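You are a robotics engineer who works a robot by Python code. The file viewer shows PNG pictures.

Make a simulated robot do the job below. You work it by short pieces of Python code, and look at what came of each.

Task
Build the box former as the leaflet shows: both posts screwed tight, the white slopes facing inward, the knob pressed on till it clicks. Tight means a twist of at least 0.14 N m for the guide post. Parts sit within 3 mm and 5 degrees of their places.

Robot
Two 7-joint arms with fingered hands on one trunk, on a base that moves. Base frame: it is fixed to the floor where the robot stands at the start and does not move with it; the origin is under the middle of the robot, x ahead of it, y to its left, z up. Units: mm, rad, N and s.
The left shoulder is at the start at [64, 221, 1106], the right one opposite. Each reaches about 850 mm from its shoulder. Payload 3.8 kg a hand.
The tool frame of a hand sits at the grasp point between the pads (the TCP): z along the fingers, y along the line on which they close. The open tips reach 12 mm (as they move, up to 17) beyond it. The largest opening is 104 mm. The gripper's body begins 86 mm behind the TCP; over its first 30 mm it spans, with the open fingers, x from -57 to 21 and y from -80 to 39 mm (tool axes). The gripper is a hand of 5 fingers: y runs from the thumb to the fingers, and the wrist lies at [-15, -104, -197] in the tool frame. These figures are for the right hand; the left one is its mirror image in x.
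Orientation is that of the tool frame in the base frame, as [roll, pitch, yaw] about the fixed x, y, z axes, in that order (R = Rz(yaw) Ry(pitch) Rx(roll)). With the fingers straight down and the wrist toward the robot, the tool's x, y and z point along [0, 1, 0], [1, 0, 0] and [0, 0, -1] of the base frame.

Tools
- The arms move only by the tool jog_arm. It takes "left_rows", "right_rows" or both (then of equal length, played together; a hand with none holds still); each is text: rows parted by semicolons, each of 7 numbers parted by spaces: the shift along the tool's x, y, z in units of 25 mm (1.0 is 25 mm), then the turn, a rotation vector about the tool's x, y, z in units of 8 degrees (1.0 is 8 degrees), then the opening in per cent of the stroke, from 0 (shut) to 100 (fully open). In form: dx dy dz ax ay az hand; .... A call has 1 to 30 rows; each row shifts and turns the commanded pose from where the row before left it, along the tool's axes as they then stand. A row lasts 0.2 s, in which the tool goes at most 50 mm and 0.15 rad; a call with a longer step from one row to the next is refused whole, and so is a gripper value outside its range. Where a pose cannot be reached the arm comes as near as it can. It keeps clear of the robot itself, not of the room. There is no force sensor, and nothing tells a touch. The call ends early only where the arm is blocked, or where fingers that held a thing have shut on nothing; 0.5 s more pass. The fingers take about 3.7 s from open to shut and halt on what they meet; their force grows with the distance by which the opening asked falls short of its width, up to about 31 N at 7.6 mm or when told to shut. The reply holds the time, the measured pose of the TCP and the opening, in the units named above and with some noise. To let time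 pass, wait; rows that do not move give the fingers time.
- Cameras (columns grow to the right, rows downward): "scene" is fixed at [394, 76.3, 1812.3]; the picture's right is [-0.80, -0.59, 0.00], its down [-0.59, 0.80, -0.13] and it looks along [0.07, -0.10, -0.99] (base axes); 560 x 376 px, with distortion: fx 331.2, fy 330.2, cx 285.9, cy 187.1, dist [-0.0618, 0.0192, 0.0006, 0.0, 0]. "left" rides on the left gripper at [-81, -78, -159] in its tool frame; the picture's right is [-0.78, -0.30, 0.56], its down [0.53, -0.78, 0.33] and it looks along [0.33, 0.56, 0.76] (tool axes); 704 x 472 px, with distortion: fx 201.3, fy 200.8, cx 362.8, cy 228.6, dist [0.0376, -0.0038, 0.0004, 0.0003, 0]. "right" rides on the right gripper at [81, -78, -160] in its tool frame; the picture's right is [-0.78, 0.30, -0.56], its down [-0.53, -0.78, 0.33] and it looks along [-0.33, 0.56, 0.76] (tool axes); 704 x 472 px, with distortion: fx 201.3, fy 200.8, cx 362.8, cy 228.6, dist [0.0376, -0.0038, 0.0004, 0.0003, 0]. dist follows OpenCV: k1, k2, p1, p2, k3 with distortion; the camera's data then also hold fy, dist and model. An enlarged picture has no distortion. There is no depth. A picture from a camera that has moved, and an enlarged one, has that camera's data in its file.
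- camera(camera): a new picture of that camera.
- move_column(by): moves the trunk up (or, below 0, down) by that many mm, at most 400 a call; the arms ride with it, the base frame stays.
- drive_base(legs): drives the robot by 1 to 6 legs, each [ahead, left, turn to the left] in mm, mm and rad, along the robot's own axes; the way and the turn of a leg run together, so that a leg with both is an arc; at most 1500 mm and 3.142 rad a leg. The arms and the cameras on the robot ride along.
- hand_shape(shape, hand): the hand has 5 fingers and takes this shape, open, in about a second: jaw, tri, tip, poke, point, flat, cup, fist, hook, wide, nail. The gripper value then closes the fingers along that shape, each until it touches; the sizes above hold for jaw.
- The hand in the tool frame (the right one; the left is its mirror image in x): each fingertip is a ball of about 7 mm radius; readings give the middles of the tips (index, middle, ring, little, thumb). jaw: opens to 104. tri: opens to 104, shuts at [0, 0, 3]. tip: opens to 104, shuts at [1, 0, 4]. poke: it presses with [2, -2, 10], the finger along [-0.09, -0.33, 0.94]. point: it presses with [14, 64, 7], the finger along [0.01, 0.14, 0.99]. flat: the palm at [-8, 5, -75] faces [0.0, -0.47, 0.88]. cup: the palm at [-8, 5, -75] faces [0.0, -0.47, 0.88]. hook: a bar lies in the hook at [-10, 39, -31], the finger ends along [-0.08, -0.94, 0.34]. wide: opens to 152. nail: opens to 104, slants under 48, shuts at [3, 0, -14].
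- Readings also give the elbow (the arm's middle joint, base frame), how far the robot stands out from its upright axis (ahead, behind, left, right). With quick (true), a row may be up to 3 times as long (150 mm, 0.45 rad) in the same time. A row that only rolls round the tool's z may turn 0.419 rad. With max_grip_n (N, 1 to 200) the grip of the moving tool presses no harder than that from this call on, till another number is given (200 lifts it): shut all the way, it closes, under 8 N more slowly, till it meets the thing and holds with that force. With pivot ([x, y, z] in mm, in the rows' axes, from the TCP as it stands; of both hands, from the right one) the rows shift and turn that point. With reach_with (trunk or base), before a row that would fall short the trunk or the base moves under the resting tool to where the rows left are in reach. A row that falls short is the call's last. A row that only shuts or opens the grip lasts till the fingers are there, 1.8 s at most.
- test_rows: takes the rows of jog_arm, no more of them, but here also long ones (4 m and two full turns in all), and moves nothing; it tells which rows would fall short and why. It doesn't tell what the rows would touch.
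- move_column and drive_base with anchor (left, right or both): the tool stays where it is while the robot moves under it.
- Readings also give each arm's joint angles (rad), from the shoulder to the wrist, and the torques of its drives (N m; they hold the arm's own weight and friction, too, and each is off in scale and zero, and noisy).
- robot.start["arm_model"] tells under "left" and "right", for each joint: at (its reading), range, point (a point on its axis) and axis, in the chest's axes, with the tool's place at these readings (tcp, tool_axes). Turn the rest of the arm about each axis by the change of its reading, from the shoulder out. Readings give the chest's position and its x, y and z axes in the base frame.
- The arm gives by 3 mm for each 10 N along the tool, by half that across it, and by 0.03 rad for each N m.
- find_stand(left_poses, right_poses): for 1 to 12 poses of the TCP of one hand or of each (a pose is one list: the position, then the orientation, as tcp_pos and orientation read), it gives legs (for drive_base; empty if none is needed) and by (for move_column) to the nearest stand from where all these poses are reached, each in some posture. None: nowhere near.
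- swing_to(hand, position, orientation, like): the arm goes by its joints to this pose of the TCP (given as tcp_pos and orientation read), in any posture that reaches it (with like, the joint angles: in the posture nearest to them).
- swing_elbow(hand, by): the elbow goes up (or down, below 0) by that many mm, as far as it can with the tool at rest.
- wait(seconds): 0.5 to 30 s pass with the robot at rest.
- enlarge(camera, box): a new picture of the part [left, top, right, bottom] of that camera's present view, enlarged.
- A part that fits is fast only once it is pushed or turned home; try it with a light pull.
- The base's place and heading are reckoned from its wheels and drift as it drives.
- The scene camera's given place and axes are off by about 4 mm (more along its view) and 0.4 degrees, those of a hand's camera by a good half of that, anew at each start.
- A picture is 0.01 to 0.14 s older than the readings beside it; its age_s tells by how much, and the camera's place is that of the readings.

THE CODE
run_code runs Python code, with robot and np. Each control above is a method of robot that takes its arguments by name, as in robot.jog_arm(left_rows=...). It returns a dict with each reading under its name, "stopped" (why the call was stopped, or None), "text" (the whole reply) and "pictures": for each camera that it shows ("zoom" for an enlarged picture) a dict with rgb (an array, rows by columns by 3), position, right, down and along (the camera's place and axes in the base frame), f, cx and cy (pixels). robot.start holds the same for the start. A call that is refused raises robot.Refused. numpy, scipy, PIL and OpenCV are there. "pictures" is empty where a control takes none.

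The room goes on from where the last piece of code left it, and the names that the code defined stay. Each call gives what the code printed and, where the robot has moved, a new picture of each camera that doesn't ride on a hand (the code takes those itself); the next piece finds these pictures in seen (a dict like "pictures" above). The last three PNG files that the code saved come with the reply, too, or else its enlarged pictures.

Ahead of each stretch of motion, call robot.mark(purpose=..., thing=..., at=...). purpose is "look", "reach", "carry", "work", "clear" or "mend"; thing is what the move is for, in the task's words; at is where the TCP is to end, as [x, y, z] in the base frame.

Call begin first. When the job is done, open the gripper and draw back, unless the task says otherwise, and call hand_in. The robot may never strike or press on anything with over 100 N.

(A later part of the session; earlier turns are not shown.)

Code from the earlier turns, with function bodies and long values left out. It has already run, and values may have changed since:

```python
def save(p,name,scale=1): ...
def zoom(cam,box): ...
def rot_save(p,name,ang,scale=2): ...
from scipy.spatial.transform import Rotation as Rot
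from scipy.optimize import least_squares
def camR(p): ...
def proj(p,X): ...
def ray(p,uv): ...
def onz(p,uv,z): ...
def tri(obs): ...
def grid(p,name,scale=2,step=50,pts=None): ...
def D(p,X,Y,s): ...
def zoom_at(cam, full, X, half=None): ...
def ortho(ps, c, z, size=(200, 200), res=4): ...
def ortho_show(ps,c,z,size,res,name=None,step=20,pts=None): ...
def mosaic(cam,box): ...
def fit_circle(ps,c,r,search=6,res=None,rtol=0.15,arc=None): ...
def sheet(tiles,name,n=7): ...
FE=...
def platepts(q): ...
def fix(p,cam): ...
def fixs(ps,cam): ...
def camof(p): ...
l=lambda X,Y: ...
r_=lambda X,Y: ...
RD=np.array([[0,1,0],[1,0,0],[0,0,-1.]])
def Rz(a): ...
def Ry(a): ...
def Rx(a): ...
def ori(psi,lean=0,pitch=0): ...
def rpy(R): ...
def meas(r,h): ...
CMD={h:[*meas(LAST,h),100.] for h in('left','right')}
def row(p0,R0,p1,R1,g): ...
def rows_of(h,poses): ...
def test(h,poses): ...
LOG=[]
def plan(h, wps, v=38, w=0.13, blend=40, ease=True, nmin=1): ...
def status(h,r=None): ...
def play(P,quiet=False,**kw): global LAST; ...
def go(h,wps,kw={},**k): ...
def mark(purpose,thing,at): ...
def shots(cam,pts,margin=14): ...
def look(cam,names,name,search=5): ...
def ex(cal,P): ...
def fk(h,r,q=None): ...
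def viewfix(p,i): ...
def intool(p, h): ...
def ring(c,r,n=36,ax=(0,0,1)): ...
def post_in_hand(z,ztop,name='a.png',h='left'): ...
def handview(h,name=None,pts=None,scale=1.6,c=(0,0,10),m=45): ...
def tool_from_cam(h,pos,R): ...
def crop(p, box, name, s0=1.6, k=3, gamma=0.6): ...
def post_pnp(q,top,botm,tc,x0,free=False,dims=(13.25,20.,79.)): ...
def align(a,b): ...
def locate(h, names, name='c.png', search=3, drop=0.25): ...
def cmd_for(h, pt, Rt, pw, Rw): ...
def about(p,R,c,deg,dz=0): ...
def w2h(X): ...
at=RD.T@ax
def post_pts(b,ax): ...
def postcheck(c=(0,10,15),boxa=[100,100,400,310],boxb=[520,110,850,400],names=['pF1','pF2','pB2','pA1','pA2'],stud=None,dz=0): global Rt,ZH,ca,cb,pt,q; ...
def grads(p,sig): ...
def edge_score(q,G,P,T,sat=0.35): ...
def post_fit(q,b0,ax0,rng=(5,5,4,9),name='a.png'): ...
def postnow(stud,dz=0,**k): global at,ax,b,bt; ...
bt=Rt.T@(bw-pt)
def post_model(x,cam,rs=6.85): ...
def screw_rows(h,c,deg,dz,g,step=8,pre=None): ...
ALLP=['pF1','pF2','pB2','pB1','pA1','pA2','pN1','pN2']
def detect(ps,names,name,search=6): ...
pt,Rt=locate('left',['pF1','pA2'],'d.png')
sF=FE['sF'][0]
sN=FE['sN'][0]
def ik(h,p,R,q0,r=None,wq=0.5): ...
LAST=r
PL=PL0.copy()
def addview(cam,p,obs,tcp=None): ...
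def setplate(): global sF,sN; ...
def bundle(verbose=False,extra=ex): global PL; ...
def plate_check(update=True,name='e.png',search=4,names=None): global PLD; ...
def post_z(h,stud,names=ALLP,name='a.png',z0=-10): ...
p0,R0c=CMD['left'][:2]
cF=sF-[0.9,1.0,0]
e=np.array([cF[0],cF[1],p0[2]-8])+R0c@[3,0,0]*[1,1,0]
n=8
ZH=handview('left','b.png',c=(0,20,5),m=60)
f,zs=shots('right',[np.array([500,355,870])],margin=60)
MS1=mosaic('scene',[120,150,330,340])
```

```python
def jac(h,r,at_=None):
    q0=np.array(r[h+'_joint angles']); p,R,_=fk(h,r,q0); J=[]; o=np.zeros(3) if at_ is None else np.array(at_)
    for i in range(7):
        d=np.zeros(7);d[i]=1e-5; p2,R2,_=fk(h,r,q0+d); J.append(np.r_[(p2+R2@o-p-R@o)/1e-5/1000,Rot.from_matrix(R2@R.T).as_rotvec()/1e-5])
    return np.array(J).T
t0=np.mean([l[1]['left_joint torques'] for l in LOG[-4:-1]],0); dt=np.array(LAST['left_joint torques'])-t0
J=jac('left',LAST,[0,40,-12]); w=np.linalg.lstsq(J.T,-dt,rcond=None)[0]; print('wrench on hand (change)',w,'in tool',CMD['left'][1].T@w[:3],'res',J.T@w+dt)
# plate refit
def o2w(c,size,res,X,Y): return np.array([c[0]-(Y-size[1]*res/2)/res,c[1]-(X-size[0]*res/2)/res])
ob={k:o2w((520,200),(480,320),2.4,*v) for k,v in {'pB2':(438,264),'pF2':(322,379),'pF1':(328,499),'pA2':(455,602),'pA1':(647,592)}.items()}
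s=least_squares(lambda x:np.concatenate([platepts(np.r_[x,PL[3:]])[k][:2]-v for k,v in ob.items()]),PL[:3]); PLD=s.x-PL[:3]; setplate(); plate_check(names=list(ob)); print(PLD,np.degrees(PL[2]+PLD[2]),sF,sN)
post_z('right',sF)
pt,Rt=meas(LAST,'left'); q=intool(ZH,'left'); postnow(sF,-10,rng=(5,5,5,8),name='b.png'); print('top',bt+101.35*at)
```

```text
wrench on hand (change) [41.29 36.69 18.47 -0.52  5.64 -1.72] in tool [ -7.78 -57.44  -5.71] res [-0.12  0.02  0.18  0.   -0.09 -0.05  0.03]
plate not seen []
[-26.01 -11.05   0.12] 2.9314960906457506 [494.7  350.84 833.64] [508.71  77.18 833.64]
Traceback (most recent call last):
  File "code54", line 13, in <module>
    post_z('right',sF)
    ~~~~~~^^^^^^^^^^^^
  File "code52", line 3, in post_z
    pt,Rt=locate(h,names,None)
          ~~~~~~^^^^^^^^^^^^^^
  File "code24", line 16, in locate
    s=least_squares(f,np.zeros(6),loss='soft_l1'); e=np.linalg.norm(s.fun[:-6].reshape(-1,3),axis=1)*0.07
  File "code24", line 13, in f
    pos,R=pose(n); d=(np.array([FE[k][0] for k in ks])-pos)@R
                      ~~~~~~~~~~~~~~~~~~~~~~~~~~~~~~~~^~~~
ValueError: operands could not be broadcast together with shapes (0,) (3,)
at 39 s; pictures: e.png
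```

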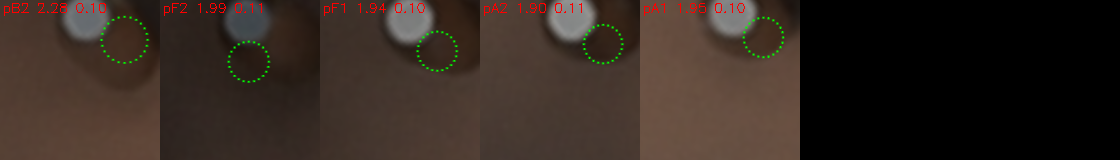

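```python
PLD[0]+=6; setplate(); plate_check(names=list(ob)); print(PLD,np.degrees(PL[2]+PLD[2]),sF,sN)
post_z('right',sF)
pt,Rt=meas(LAST,'left'); q=intool(ZH,'left'); postnow(sF,-10,rng=(5,5,5,8),name='b.png'); print('top',bt+101.35*at)
f,zs=shots('right',[sF+[0,0,70]],margin=30); grid(zs[0],'c.png',1.6)
```

```text
plate moved [ 0.33 -0.89] deg 0.31 ['pB2', 'pF2', 'pF1', 'pA2', 'pA1'] max res 0.08
[-19.69 -11.93   0.12] 3.241530370964197 [500.28 349.92 833.64] [515.78  76.34 833.64]
used ['pF1', 'pF2', 'pA1', 'pA2', 'pN1', 'pN2'] res [0.01 0.05 0.02 0.03 0.01 0.03] shift vs reading [ 1.22  0.28 -1.05 -1.2   1.06  0.38]
visual tcp [519.41 176.59 832.84] vs cmd [-1.59  0.59  7.84] [ 4.57 -0.12  1.12]
score 0.9083171298022851 phase 14.226979421672045
DEPTH on axis [-0.01  0.   -9.46] tilt [-0.52 -0.65] view az -110.92738169878847
score 1.0544886125874096 phase 15.369661898618052
in tool [-15.46  57.52  45.13] [ 0.28 -0.26 -0.92] bottom vs stud [ -0.98  -4.56 -10.66] axis [0.16 0.23]
top [ 12.42  30.86 -48.59]
at 39 s; pictures: a.png, b.png, c.png
```

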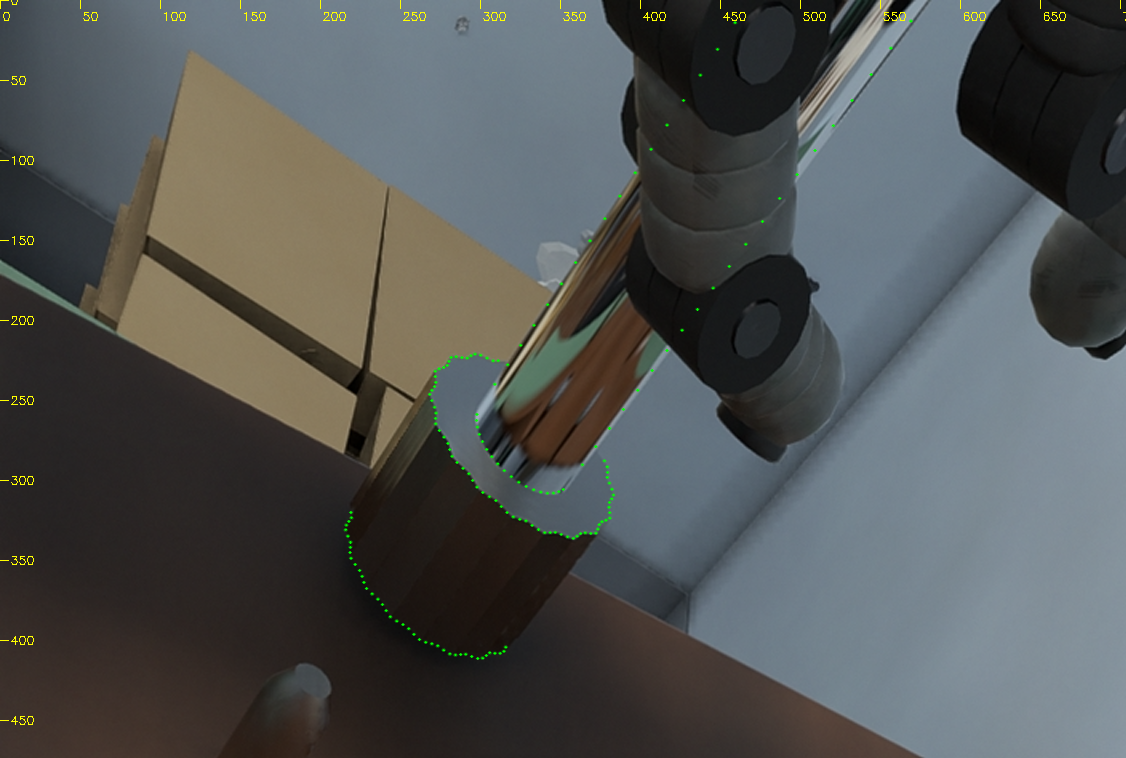

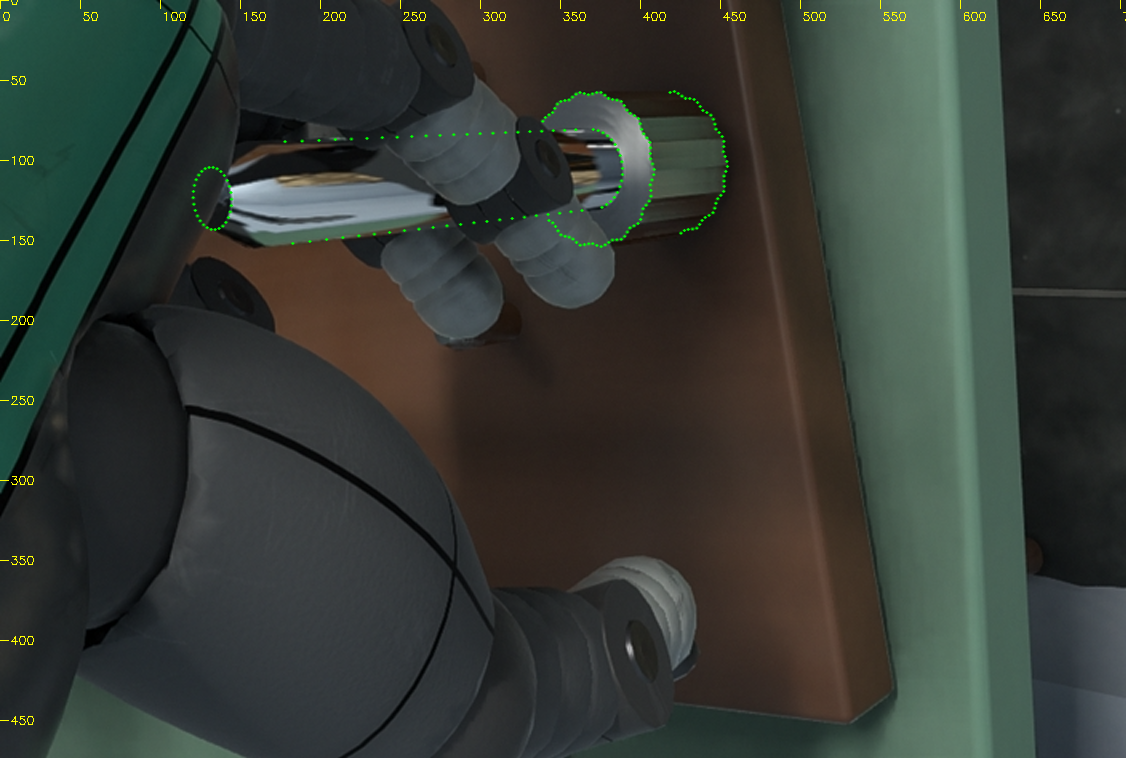

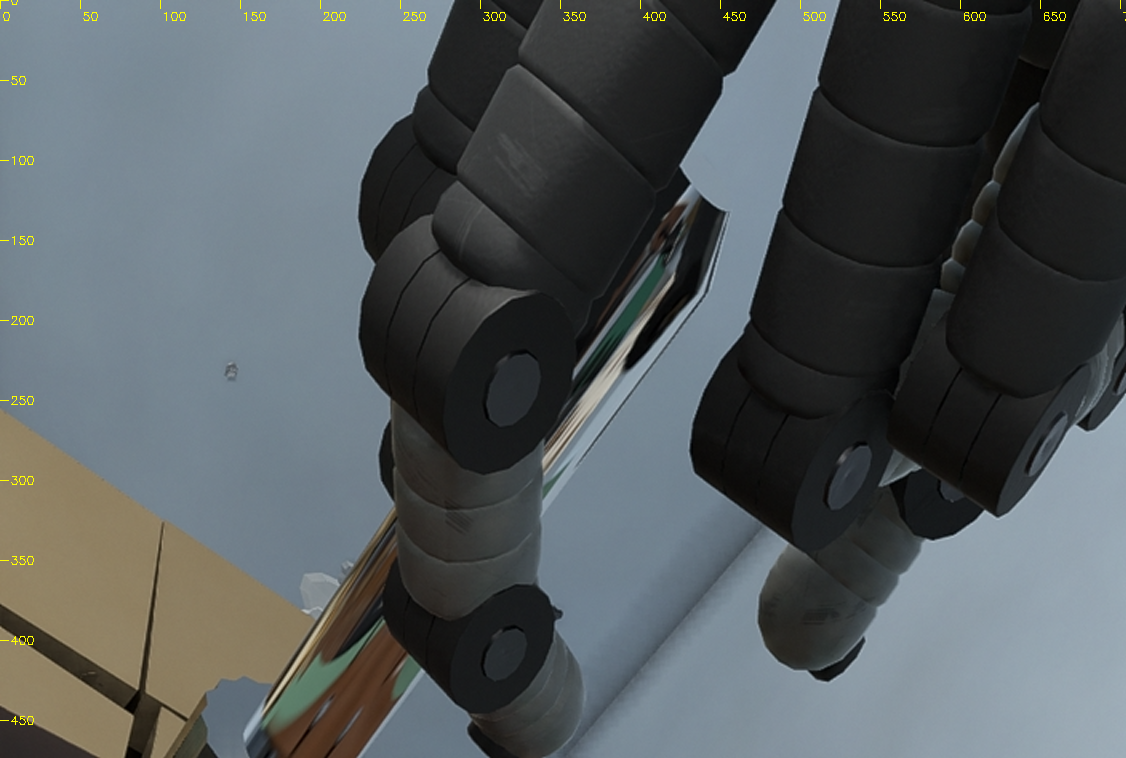

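```python
for i,l in enumerate(LOG): print(i,l[1]['time'],l[1]['left_joint torques'],l[1]['right_joint torques'])
a,b_=LOG[-3][1],LOG[-2][1]
dt=np.array(b_['right_joint torques'])-a['right_joint torques']; J=jac('right',b_); w=np.linalg.lstsq(J.T,-dt,rcond=None)[0]; print('right',w,dt,'pure 24N up gives',-J.T@[0,0,24,0,0,0])
dt=np.array(LAST['right_joint torques'])-a['right_joint torques']; print('right now',np.linalg.lstsq(J.T[:,:3],-dt,rcond=None)[0])
dt=np.array(LAST['left_joint torques'])-t0
for pnt in([0,40,-12],[12,31,-48]):
    J=jac('left',LAST,pnt); w=np.linalg.lstsq(J.T[:,:3],-dt,rcond=None)[0]; print(pnt,w,CMD['left'][1].T@w,dt,J.T[:,:3]@w+dt)
print('err in tool',CMD['left'][1].T@(pt-CMD['left'][0])); print(CMD['left'][1]); print(fk('left',LAST)[2], ZH['position'])
tips=np.array(LAST['left_fingertips']); grid(q,'a.png',1.6,pts=tips@RD.T)
f=robot.camera(camera='left')['pictures']['left']; grid(f,'b.png',1.6)
grid(zoom('scene',[60,230,280,376]),'c.png',2)
```

```text
0 3.2 [12.5, 0.78, 6.86, -2.81, -0.82, -0.64, -0.18] [6.37, 9.61, 6.53, -2.4, -0.5, 0.47, 0.0]
1 5.1 [12.77, 0.14, 6.41, -2.67, -0.67, -0.84, -0.12] [6.08, 9.35, 6.44, -2.08, -0.56, 0.52, 0.02]
2 7.0 [13.57, 0.66, 6.43, -2.33, -0.62, -0.92, -0.18] [6.08, 9.03, 6.43, -2.1, -0.59, 0.52, 0.02]
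3 10.7 [15.88, -3.43, 6.28, -3.85, -0.84, -0.83, -0.12] [5.95, 9.58, 6.28, -1.98, -0.59, 0.51, 0.02]
4 12.2 [16.73, -2.61, 5.89, -3.44, -0.81, -1.09, -0.11] [6.0, 8.99, 6.38, -2.07, -0.58, 0.52, 0.01]
5 13.5 [16.29, -2.87, 5.83, -3.65, -0.56, -1.1, -0.14] [6.05, 9.12, 6.33, -2.07, -0.52, 0.51, 0.0]
6 14.6 [15.53, -2.35, 5.53, -3.24, -0.39, -0.54, -0.09] [6.44, 9.67, 6.59, -2.31, -0.48, 0.44, -0.02]
7 15.4 [12.33, -3.2, 4.88, -3.57, -0.61, 0.92, -0.01] [5.75, 9.21, 6.51, -2.16, -0.55, 0.49, 0.0]
8 16.4 [13.68, -3.51, 5.55, -2.79, -0.33, -0.34, -0.06] [5.64, 8.61, 6.32, -2.04, -0.59, 0.5, -0.01]
9 17.3 [15.07, -3.62, 6.55, -3.26, -0.42, -0.52, -0.17] [6.09, 9.36, 6.46, -2.13, -0.59, 0.51, 0.01]
10 18.0 [16.33, -2.95, 6.3, -3.35, -0.24, -0.82, -0.17] [6.03, 9.27, 6.41, -2.18, -0.54, 0.51, 0.0]
11 19.4 [16.75, -2.25, 6.33, -2.92, -0.36, -0.84, -0.11] [6.07, 8.98, 6.5, -2.11, -0.56, 0.53, 0.01]
12 20.1 [16.73, -2.73, 5.68, -4.14, -0.63, -0.94, -0.08] [5.99, 9.25, 6.41, -2.08, -0.58, 0.52, 0.02]
13 23.6 [9.34, -2.95, 5.6, 0.03, 0.56, -0.77, -0.26] [6.09, 9.55, 6.25, -1.99, -0.6, 0.51, 0.02]
14 28.6 [12.86, -0.71, 5.01, -4.66, -1.68, -0.58, -0.03] [6.08, 8.73, 6.41, -2.22, -0.56, 0.5, 0.0]
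15 35.6 [12.55, -0.41, 4.69, -4.18, -1.55, -0.5, -0.03] [15.9, -2.24, 7.3, 4.2, 0.06, 0.7, 0.06]
16 37.1 [12.96, -0.36, 4.61, -3.55, -1.41, -1.4, 0.05] [10.35, 1.85, 2.39, -0.05, -1.28, -0.61, -0.31]
17 39.2 [1.08, -7.19, 0.91, 10.68, 4.44, -1.92, 0.09] [10.12, -0.73, 2.37, 0.81, -0.81, 0.32, -0.16]
right [-3.75  0.38 14.57  0.09  0.12 -0.01] [-5.55  4.09 -4.91 -4.25 -1.34 -1.31 -0.37] pure 24N up gives [-10.95   4.16  -9.18  -5.2   -0.65  -2.5   -0.22]
right now [-4.28 -5.03 15.38]
[0, 40, -12] [22.19 31.21 15.53] [-12.42 -38.25  -9.47] [-11.71  -6.7   -3.86  14.81   5.99  -1.09   0.09] [ 0.01  1.93  0.62  1.88  0.06  1.76 -0.32]
[12, 31, -48] [26.75 31.94 14.62] [-11.26 -42.11  -7.03] [-11.71  -6.7   -3.86  14.81   5.99  -1.09   0.09] [-0.43  1.98  0.88  1.28  1.12  2.   -0.2 ]
err in tool [ -2.31  -8.35 -12.46]
[[ 0.44 -0.82  0.37]
 [-0.85 -0.51 -0.11]
 [ 0.28 -0.27 -0.92]]
[[  62.1   153.41 1105.2 ]
 [  62.07  222.51 1105.16]
 [ 105.46  297.95 1115.06]
 [ 232.13  460.12 1133.11]
 [ 340.49  469.95 1124.83]
 [ 558.14  430.25 1097.06]
 [ 546.94  408.34 1047.93]] [ 506.01  491.72 1030.31]
at 39 s; pictures: a.png, b.png, c.png
```

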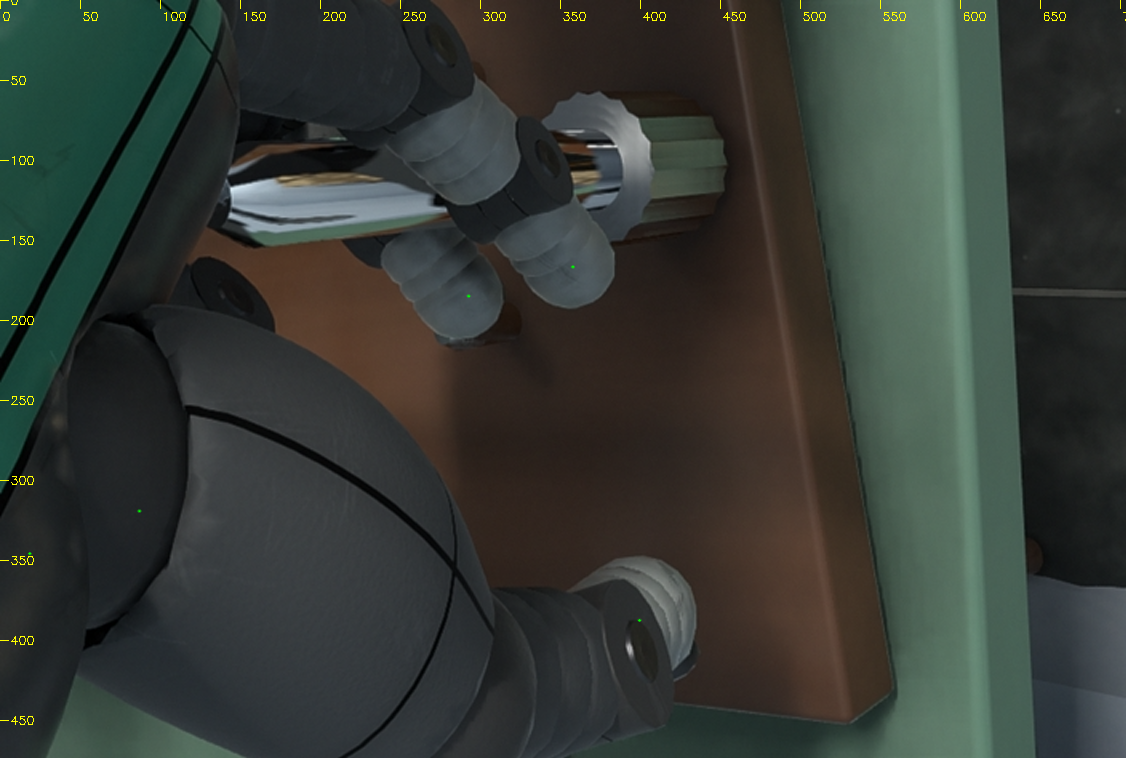

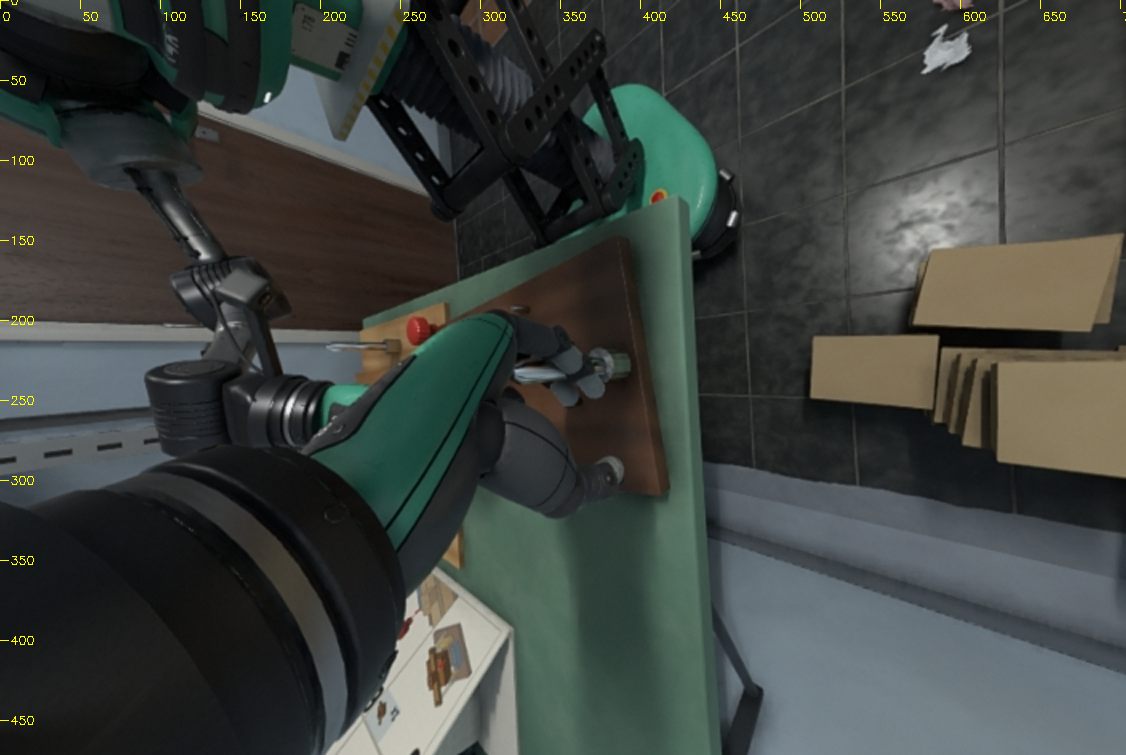

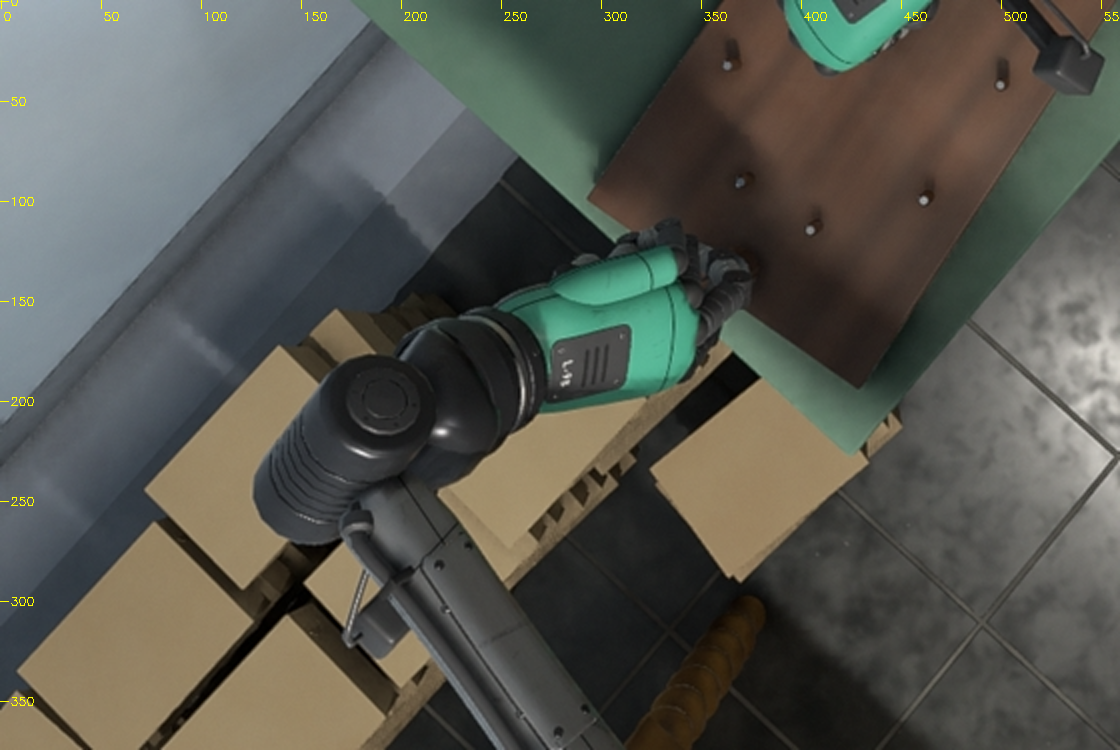

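```python
pm,_=meas(LAST,'left'); RL=CMD['left'][1]; p0=CMD['left'][0]
e=pm+np.array([540-sF[0],361-sF[1],-1.0]); pm=pm-[0,0,1]
PLf=[((p0+pm)/2,RL,36),(pm,RL,36)]+[(pm+(e-pm)*u,RL,36) for u in(.08,.24,.42,.6,.78,.92,1)]
r0=CMD['right'][0]; r1=np.array([528,226,842.])
PR=[(r0+[-1,0,6],ori(70),0),(r0+[-1,0,16],ori(70),0)]+[(r0+[0,0,20]+(r1-r0-[0,0,20])*u,ori(70),0) for u in(.08,.24,.42,.6,.78,.92,1)]
print(test('left',PLf).split('\n')[0]); print(test('right',PR+[(r1-[0,0,30],ori(70),0)]).split('\n')[0])
mark('mend','base plate',e)
r=play({'left':PLf,'right':PR})
MS1=fixs(mosaic('scene',[140,165,310,325]),'scene'); PLD=np.zeros(3); setplate()
ortho_show(MS1,(520,200),840.6,(480,320),2.4,'c.png',pts=[v[0] for k,v in FE.items() if k in ALLP])
```

```text
every row is in reach
every row is in reach
left t 41.5 stop None pos [575.7 378.2 884.7] err [-1.02  0.52  1.8 ] rot err mrad [ 1.97  4.62 -3.05] w 37.7
   q [1.93, 0.892, -1.911, 0.986, 2.19, -1.644, -2.656] tau [16.78, -1.71, 6.7, -3.51, -0.03, 1.17, -0.21] elbow [267.5, 432.0, 1128.6] chest [25.6, 0.0, 1112.3]
   tips [[-9.9, 25.3, 3.7], [10.1, 27.7, 4.0], [25.8, -7.3, -56.0], [37.1, -7.8, -61.9], [0.4, -26.3, 2.5]]
right t 41.5 stop None pos [529.4 226.  843.4] err [1.4 0.  1.4] rot err mrad [-2.09  1.83 -0.53] w 2.2
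   q [1.459, -0.11, -1.335, 1.059, 1.25, -1.009, -0.12] tau [15.47, -2.35, 7.01, 3.38, 0.04, 0.79, 0.04] elbow [341.8, -157.9, 1028.5] chest [25.6, 0.0, 1112.3]
   tips [[11.0, 0.8, 3.5], [-11.3, 0.8, 3.5], [-24.9, -5.7, -61.5], [-36.9, -6.7, -66.4], [-0.1, 1.1, -4.4]]
at 41 s; pictures: scene, c.png
```

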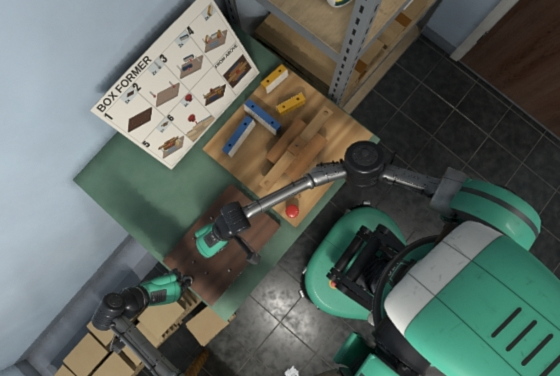

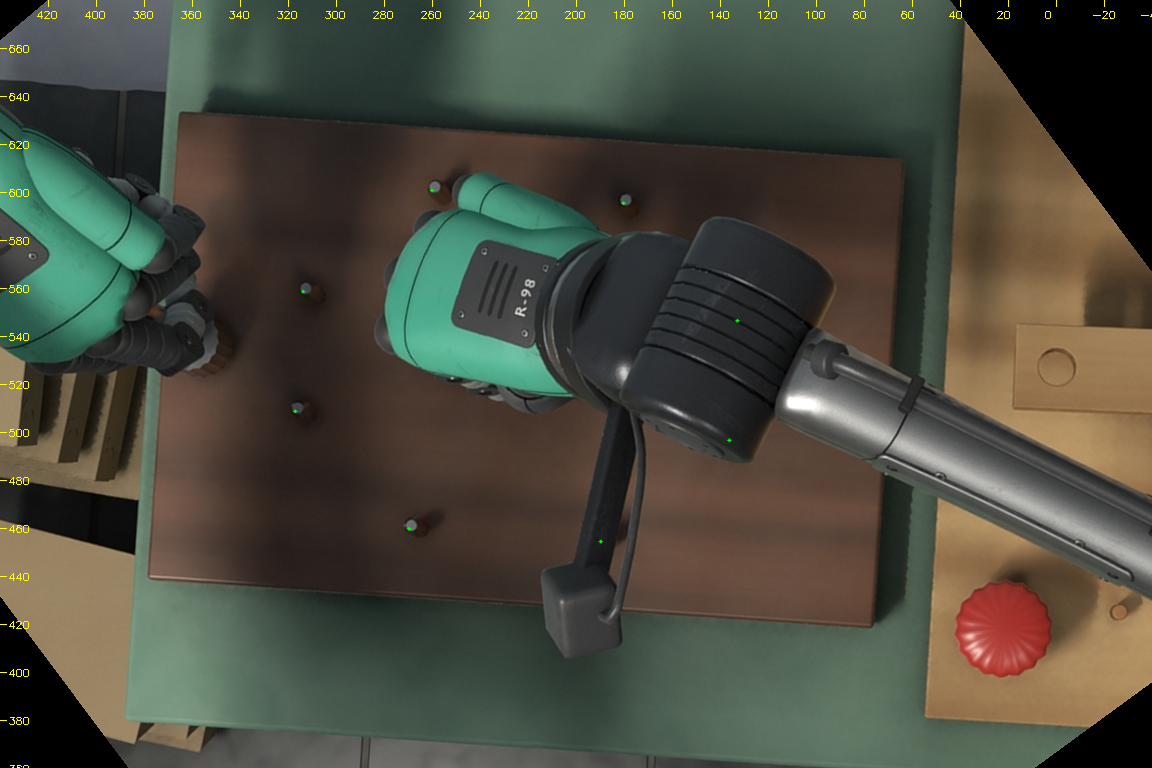

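```python
plate_check(names=['pF1','pF2','pB1','pB2','pA2'])
mark('mend','base plate',[528,226,818])
r=play({'right':[(np.array([528,226,z_]),ori(70),13) for z_ in(840,837,833,829,825,821,818)]})
mark('mend','guide post',CMD['left'][0])
r=robot.hand_shape(shape='hook',hand='left'); LAST=r; CMD['left'][2]=100.; print(r['stopped']); status('left'); status('right')
ZH=handview('left','b.png',c=(0,30,0),m=60)
f,zs=shots('right',[sF+[0,0,50]],margin=60); grid(zs[0],'a.png',1.6)
plate_check(names=['pF1','pF2','pB1','pB2','pA2'],search=14)
```

```text
plate moved [ 1.33 -0.95] deg -0.08 ['pF1', 'pF2', 'pB1', 'pB2', 'pA2'] max res 0.07
right t 43.4 stop None pos [528.1 226.7 828.4] err [ 0.1  0.7 10.4] rot err mrad [ 1.15 -1.49 -1.53] w 16.0
   q [1.506, -0.103, -1.461, 1.045, 1.351, -0.915, -0.106] tau [8.01, -1.32, 1.02, 0.9, -0.3, -0.46, -0.11] elbow [340.6, -161.2, 1038.1] chest [24.2, 0.2, 1112.1]
   tips [[7.4, 5.0, -0.5], [-10.7, 2.3, -2.7], [-24.8, -6.5, -58.2], [-36.1, -8.3, -66.0], [-0.1, -0.2, -2.8]]
None
left t 45.0 stop None pos [571.3 376.6 884.6] err [-5.42 -1.08  1.7 ] rot err mrad [ 3.75  5.54 -5.05] w 40.0
   q [1.925, 0.894, -1.911, 0.991, 2.19, -1.641, -2.658] tau [19.88, -1.31, 8.17, -5.45, -0.31, 2.39, -0.24] elbow [268.8, 430.7, 1130.7] chest [22.3, -0.7, 1114.1]
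   tips [[-10.8, 43.0, -14.4], [11.5, 41.1, -9.4], [27.6, 34.3, -14.5], [47.4, 23.9, -27.6], [-48.3, 50.1, -42.4]]
right t 45.0 stop None pos [528.4 225.8 830.2] err [ 0.4 -0.2 12.2] rot err mrad [ 8.92 -6.45 -2.51] w 12.8
   q [1.506, -0.099, -1.459, 1.049, 1.347, -0.908, -0.106] tau [7.13, -2.84, -0.14, 1.36, 0.36, -1.6, -0.08] elbow [345.1, -166.3, 1036.2] chest [22.3, -0.7, 1114.1]
   tips [[7.3, 5.5, 0.3], [-10.0, 4.3, -0.8], [-24.8, -3.8, -65.5], [-37.6, -6.3, -70.5], [-0.4, -1.0, -3.4]]
plate moved [0.43 0.16] deg -0.08 ['pF1', 'pF2', 'pB2', 'pA2'] max res 0.09
at 45 s; pictures: scene, b.png, a.png, e.png
```

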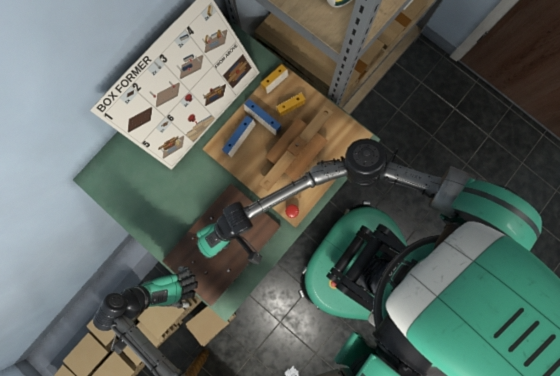

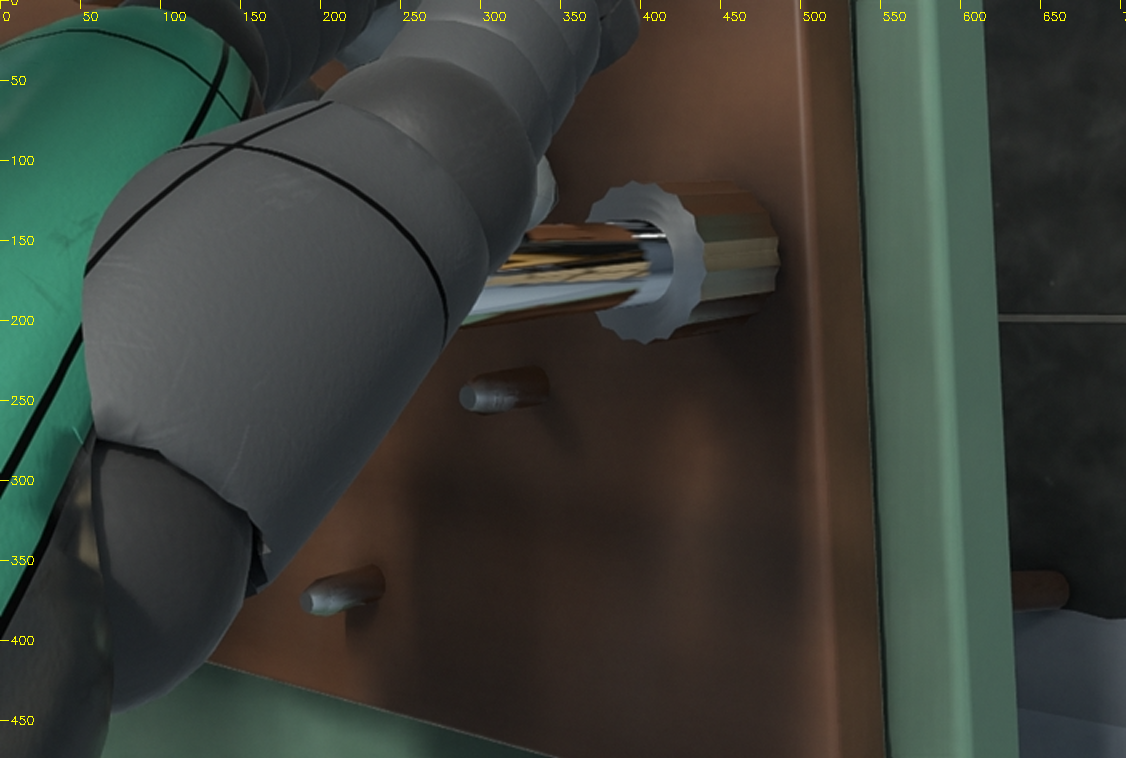

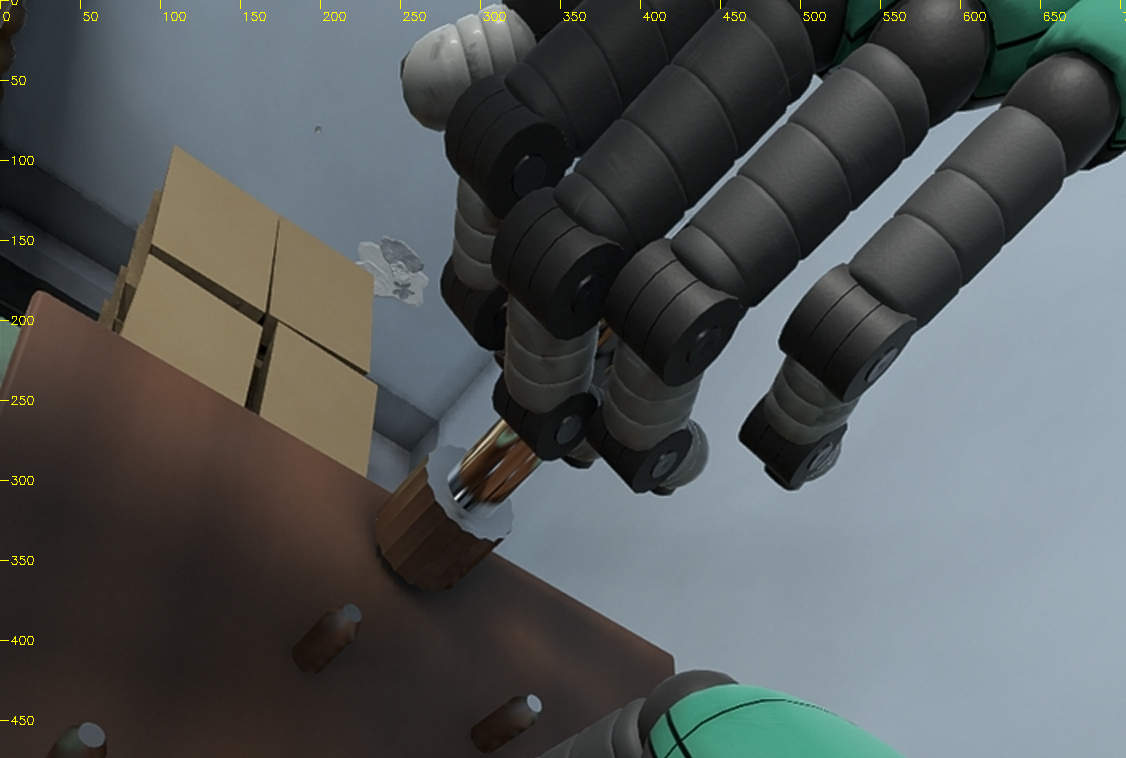

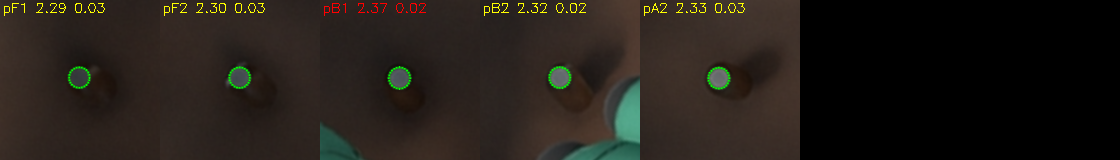

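```python
pt,Rt=locate('left',['pF1','pF2','pB2'],'d.png'); q=intool(ZH,'left'); postnow(sF,-10,rng=(5,5,5,8),name='b.png'); print('top',bt+101.35*at)
for t_ in np.array(LAST['left_fingertips'])[:3]:
    d=t_-bt; s_=d@at; print('height',s_,'offset',d-s_*at,np.linalg.norm(d-s_*at))
post_z('right',sF)
dt=np.array(LAST['left_joint torques'])-[15.5,-1,5.5,-4,-1.2,-0.6,0]; J=jac('left',LAST,[0,40,-12]); print(np.linalg.lstsq(J.T[:,:3],-dt,rcond=None)[0])
```

```text
used ['pF2', 'pB2'] res [0.01 0.01] shift vs reading [-0.07  2.52 -0.5   0.35  0.1   0.54]
visual tcp [572.63 379.52 883.32] vs cmd [-4.08  1.84  0.42] [ 4.24  5.21 -3.35]
score 0.9010994753091434 phase 9.827933007580082
in tool [-14.18  53.41  45.83] [ 0.25 -0.26 -0.93] bottom vs stud [  0.28  -1.28 -10.73] axis [-0.65  0.83]
top [ 11.55  26.72 -48.5 ]
height 59.65162933196283 offset [-11.77   5.3   -4.71] 13.7354956510372
height 61.15879266082749 offset [10.15  3.8   1.7 ] 10.970080302279666
height 71.78259622390766 offset [23.56 -0.21  6.48] 24.432017550715507
used ['pF1', 'pF2', 'pB1', 'pA1', 'pA2', 'pN1', 'pN2'] res [0.02 0.01 0.02 0.03 0.02 0.01 0.01] shift vs reading [ 1.92 -0.51 -0.04  0.1   1.13  0.8 ]
visual tcp [528.87 226.79 830.08] vs cmd [ 0.87  0.79 12.08] [11.1  -6.76 -2.66]
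score 0.9279745142319041 phase 0.7405607835702517
DEPTH on axis [-0.06  0.04 -9.37] tilt [-0.06 -0.65] view az -122.35193765399308
[-10.95  -1.28  -3.83]
at 45 s; pictures: d.png, b.png, a.png
```

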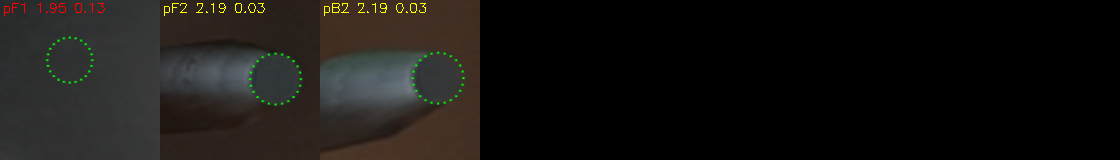

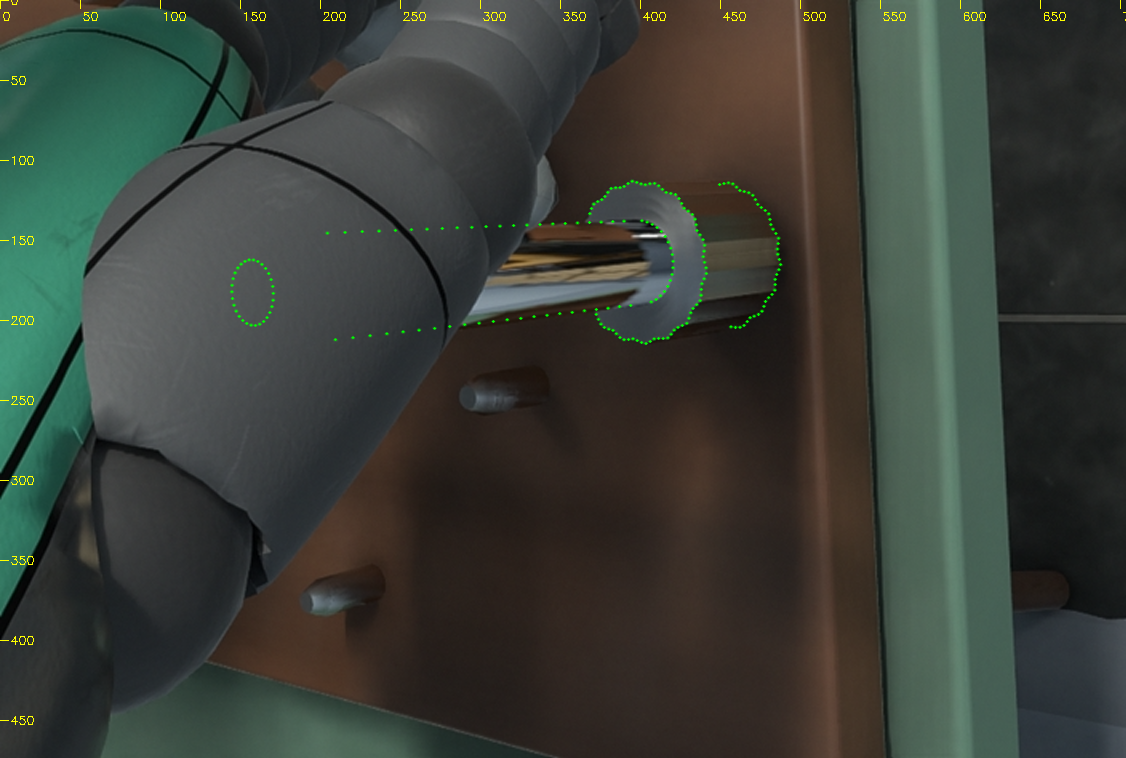

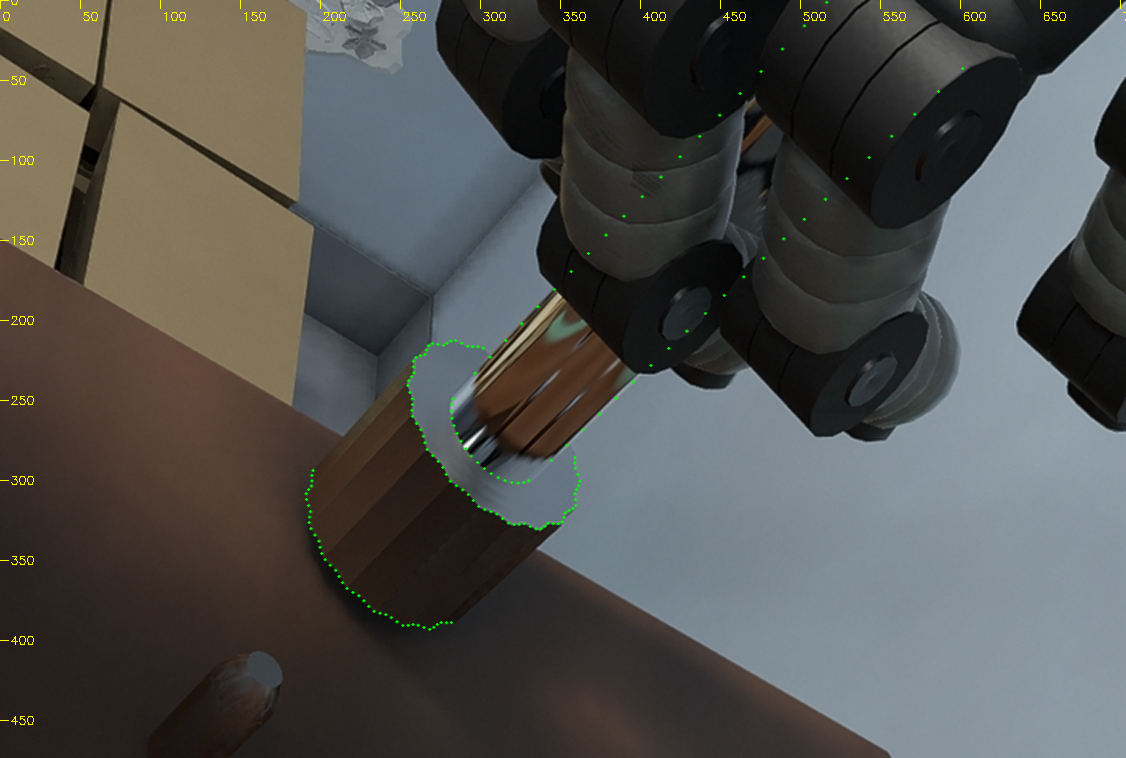

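```python
p0,RL=CMD['left'][:2]; pm,_=meas(LAST,'left')
yh=RL[:,1]*[1,1,0]; yh/=np.linalg.norm(yh); xh=RL[:,0]*[1,1,0]; xh/=np.linalg.norm(xh)
p1=pm+yh*13+xh*1.5
top=np.array([sF[0]-1,sF[1]-1.5,962.])
W=[(p1,RL,100),(p1+[0,0,62],RL,100)]
P=plan('left',W,v=13,blend=5,ease=False)
P=[(pm+yh*3,RL,100),(pm+yh*8,RL,100)]+P
print([p[0] for p in P])
print(test('left',W+[(top,ori(-120)),(top,ori(0)),(top,ori(115)),(top-[0,0,54],ori(115))]+[(top-[0,0,54],ori(a)) for a in range(95,-170,-20)]).split('\n')[0])
```

```text
[array([568.76, 375.  , 884.6 ]), array([564.53, 372.34, 884.6 ]), array([566.88, 371.85, 883.96]), array([560.99, 368.36, 889.2 ]), array([560.99, 368.35, 900.68]), array([560.99, 368.35, 912.16]), array([560.99, 368.35, 923.64]), array([560.99, 368.35, 935.12]), array([560.99, 368.35, 946.6 ])]
every row is in reach
at 45 s; pictures: scene
```

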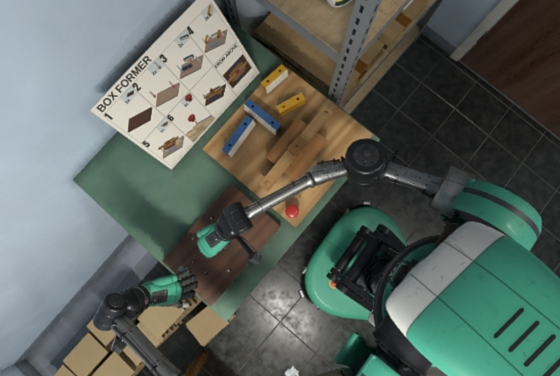

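```python
P=[(pm+yh*2,RL,100),(pm+yh*7+xh*0.7,RL,100),(p1+[0,0,1],RL,100)]+[(p1+[0,0,z_],RL,100) for z_ in(12,34,58,70)]
mark('mend','guide post',P[-1][0])
r=play({'left':P})
f,zs=shots('right',[sF+[0,0,60]],margin=70); grid(zs[0],'b.png',1.6)
plate_check(names=['pF1','pF2','pB1','pB2','pA2'],search=6); post_z('right',sF)
```

```text
time: 46.0
left_tcp_pos: [570.8, 376.0, 883.5]
left_orientation: [-2.859, -0.274, -1.097]
left_width: 38.6
left_shape: hook
left_fingertips: [[-8.0, 26.1, -19.4], [11.1, 37.7, -10.2], [28.0, 31.0, -15.4], [47.3, 20.5, -30.9], [-49.6, 49.3, -41.6]]
left_joint angles: [1.932, 0.915, -1.909, 1.026, 2.18, -1.63, -2.648]
left_joint torques: [16.15, -2.06, 6.93, -3.84, -0.13, 0.9, -0.21]
left_elbow: [265.2, 434.6, 1128.8]
right_tcp_pos: [530.6, 226.7, 835.9]
right_orientation: [3.125, 0.003, 2.79]
right_width: 12.8
right_shape: tri
right_fingertips: [[8.4, 22.6, 6.1], [-7.9, 16.8, 5.1], [-24.5, -7.2, -56.1], [-35.7, -9.1, -62.7], [0.2, -16.5, 3.6]]
right_joint angles: [1.511, -0.094, -1.45, 1.058, 1.346, -0.913, -0.103]
right_joint torques: [12.77, -2.37, 4.2, 1.32, 0.01, 0.23, -0.08]
right_elbow: [343.9, -166.3, 1040.2]
left joints allow a turn about the tool's z of: [0.524, -2.094]
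trunk travel left (down, up): [-188.0, 268.0]
robot x, y, heading: [-0.8, -0.8, -0.003]
stands out: [634.0, 316.0, 494.0, 290.0]
chest position: [24.3, 0.4, 1112.8]
chest axes: [[0.9822, 0.0001, -0.1876], [0.0, 1.0, 0.0006], [0.1876, -0.0006, 0.9822]]
stopped in row 1 (right hand): the held thing left the tool; the commanded pose is now the measured one
left t 46.0 stop stopped in row 1 (right hand): the held thing left the tool; the commanded pose is now the measured one pos [570.8 376.  883.5] err [  9.81   7.65 -71.1 ] rot err mrad [ 6.41  2.57 -6.95] w 38.6
   q [1.932, 0.915, -1.909, 1.026, 2.18, -1.63, -2.648] tau [16.15, -2.06, 6.93, -3.84, -0.13, 0.9, -0.21] elbow [265.2, 434.6, 1128.8] chest [24.3, 0.4, 1112.8]
   tips [[-8.0, 26.1, -19.4], [11.1, 37.7, -10.2], [28.0, 31.0, -15.4], [47.3, 20.5, -30.9], [-49.6, 49.3, -41.6]]
plate moved [2.58 1.78] deg -1.03 ['pF1', 'pF2', 'pB1', 'pB2', 'pA2'] max res 0.10
used ['pF1', 'pF2', 'pB1', 'pA1', 'pA2', 'pN1', 'pN2'] res [0.01 0.02 0.04 0.02 0.02 0.02 0.02] shift vs reading [0.75 0.27 0.12 1.24 1.06 0.03]
visual tcp [530.68 227.27 835.53] vs cmd [ 2.68  1.27 17.53] [15.34 -9.17 -1.34]
score 0.9349585065496903 phase 12.466493088213827
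DEPTH on axis [-0.    0.   -9.51] tilt [-0.51 -0.45] view az -122.89306227071542
at 46 s; pictures: scene, b.png, e.png, a.png
```

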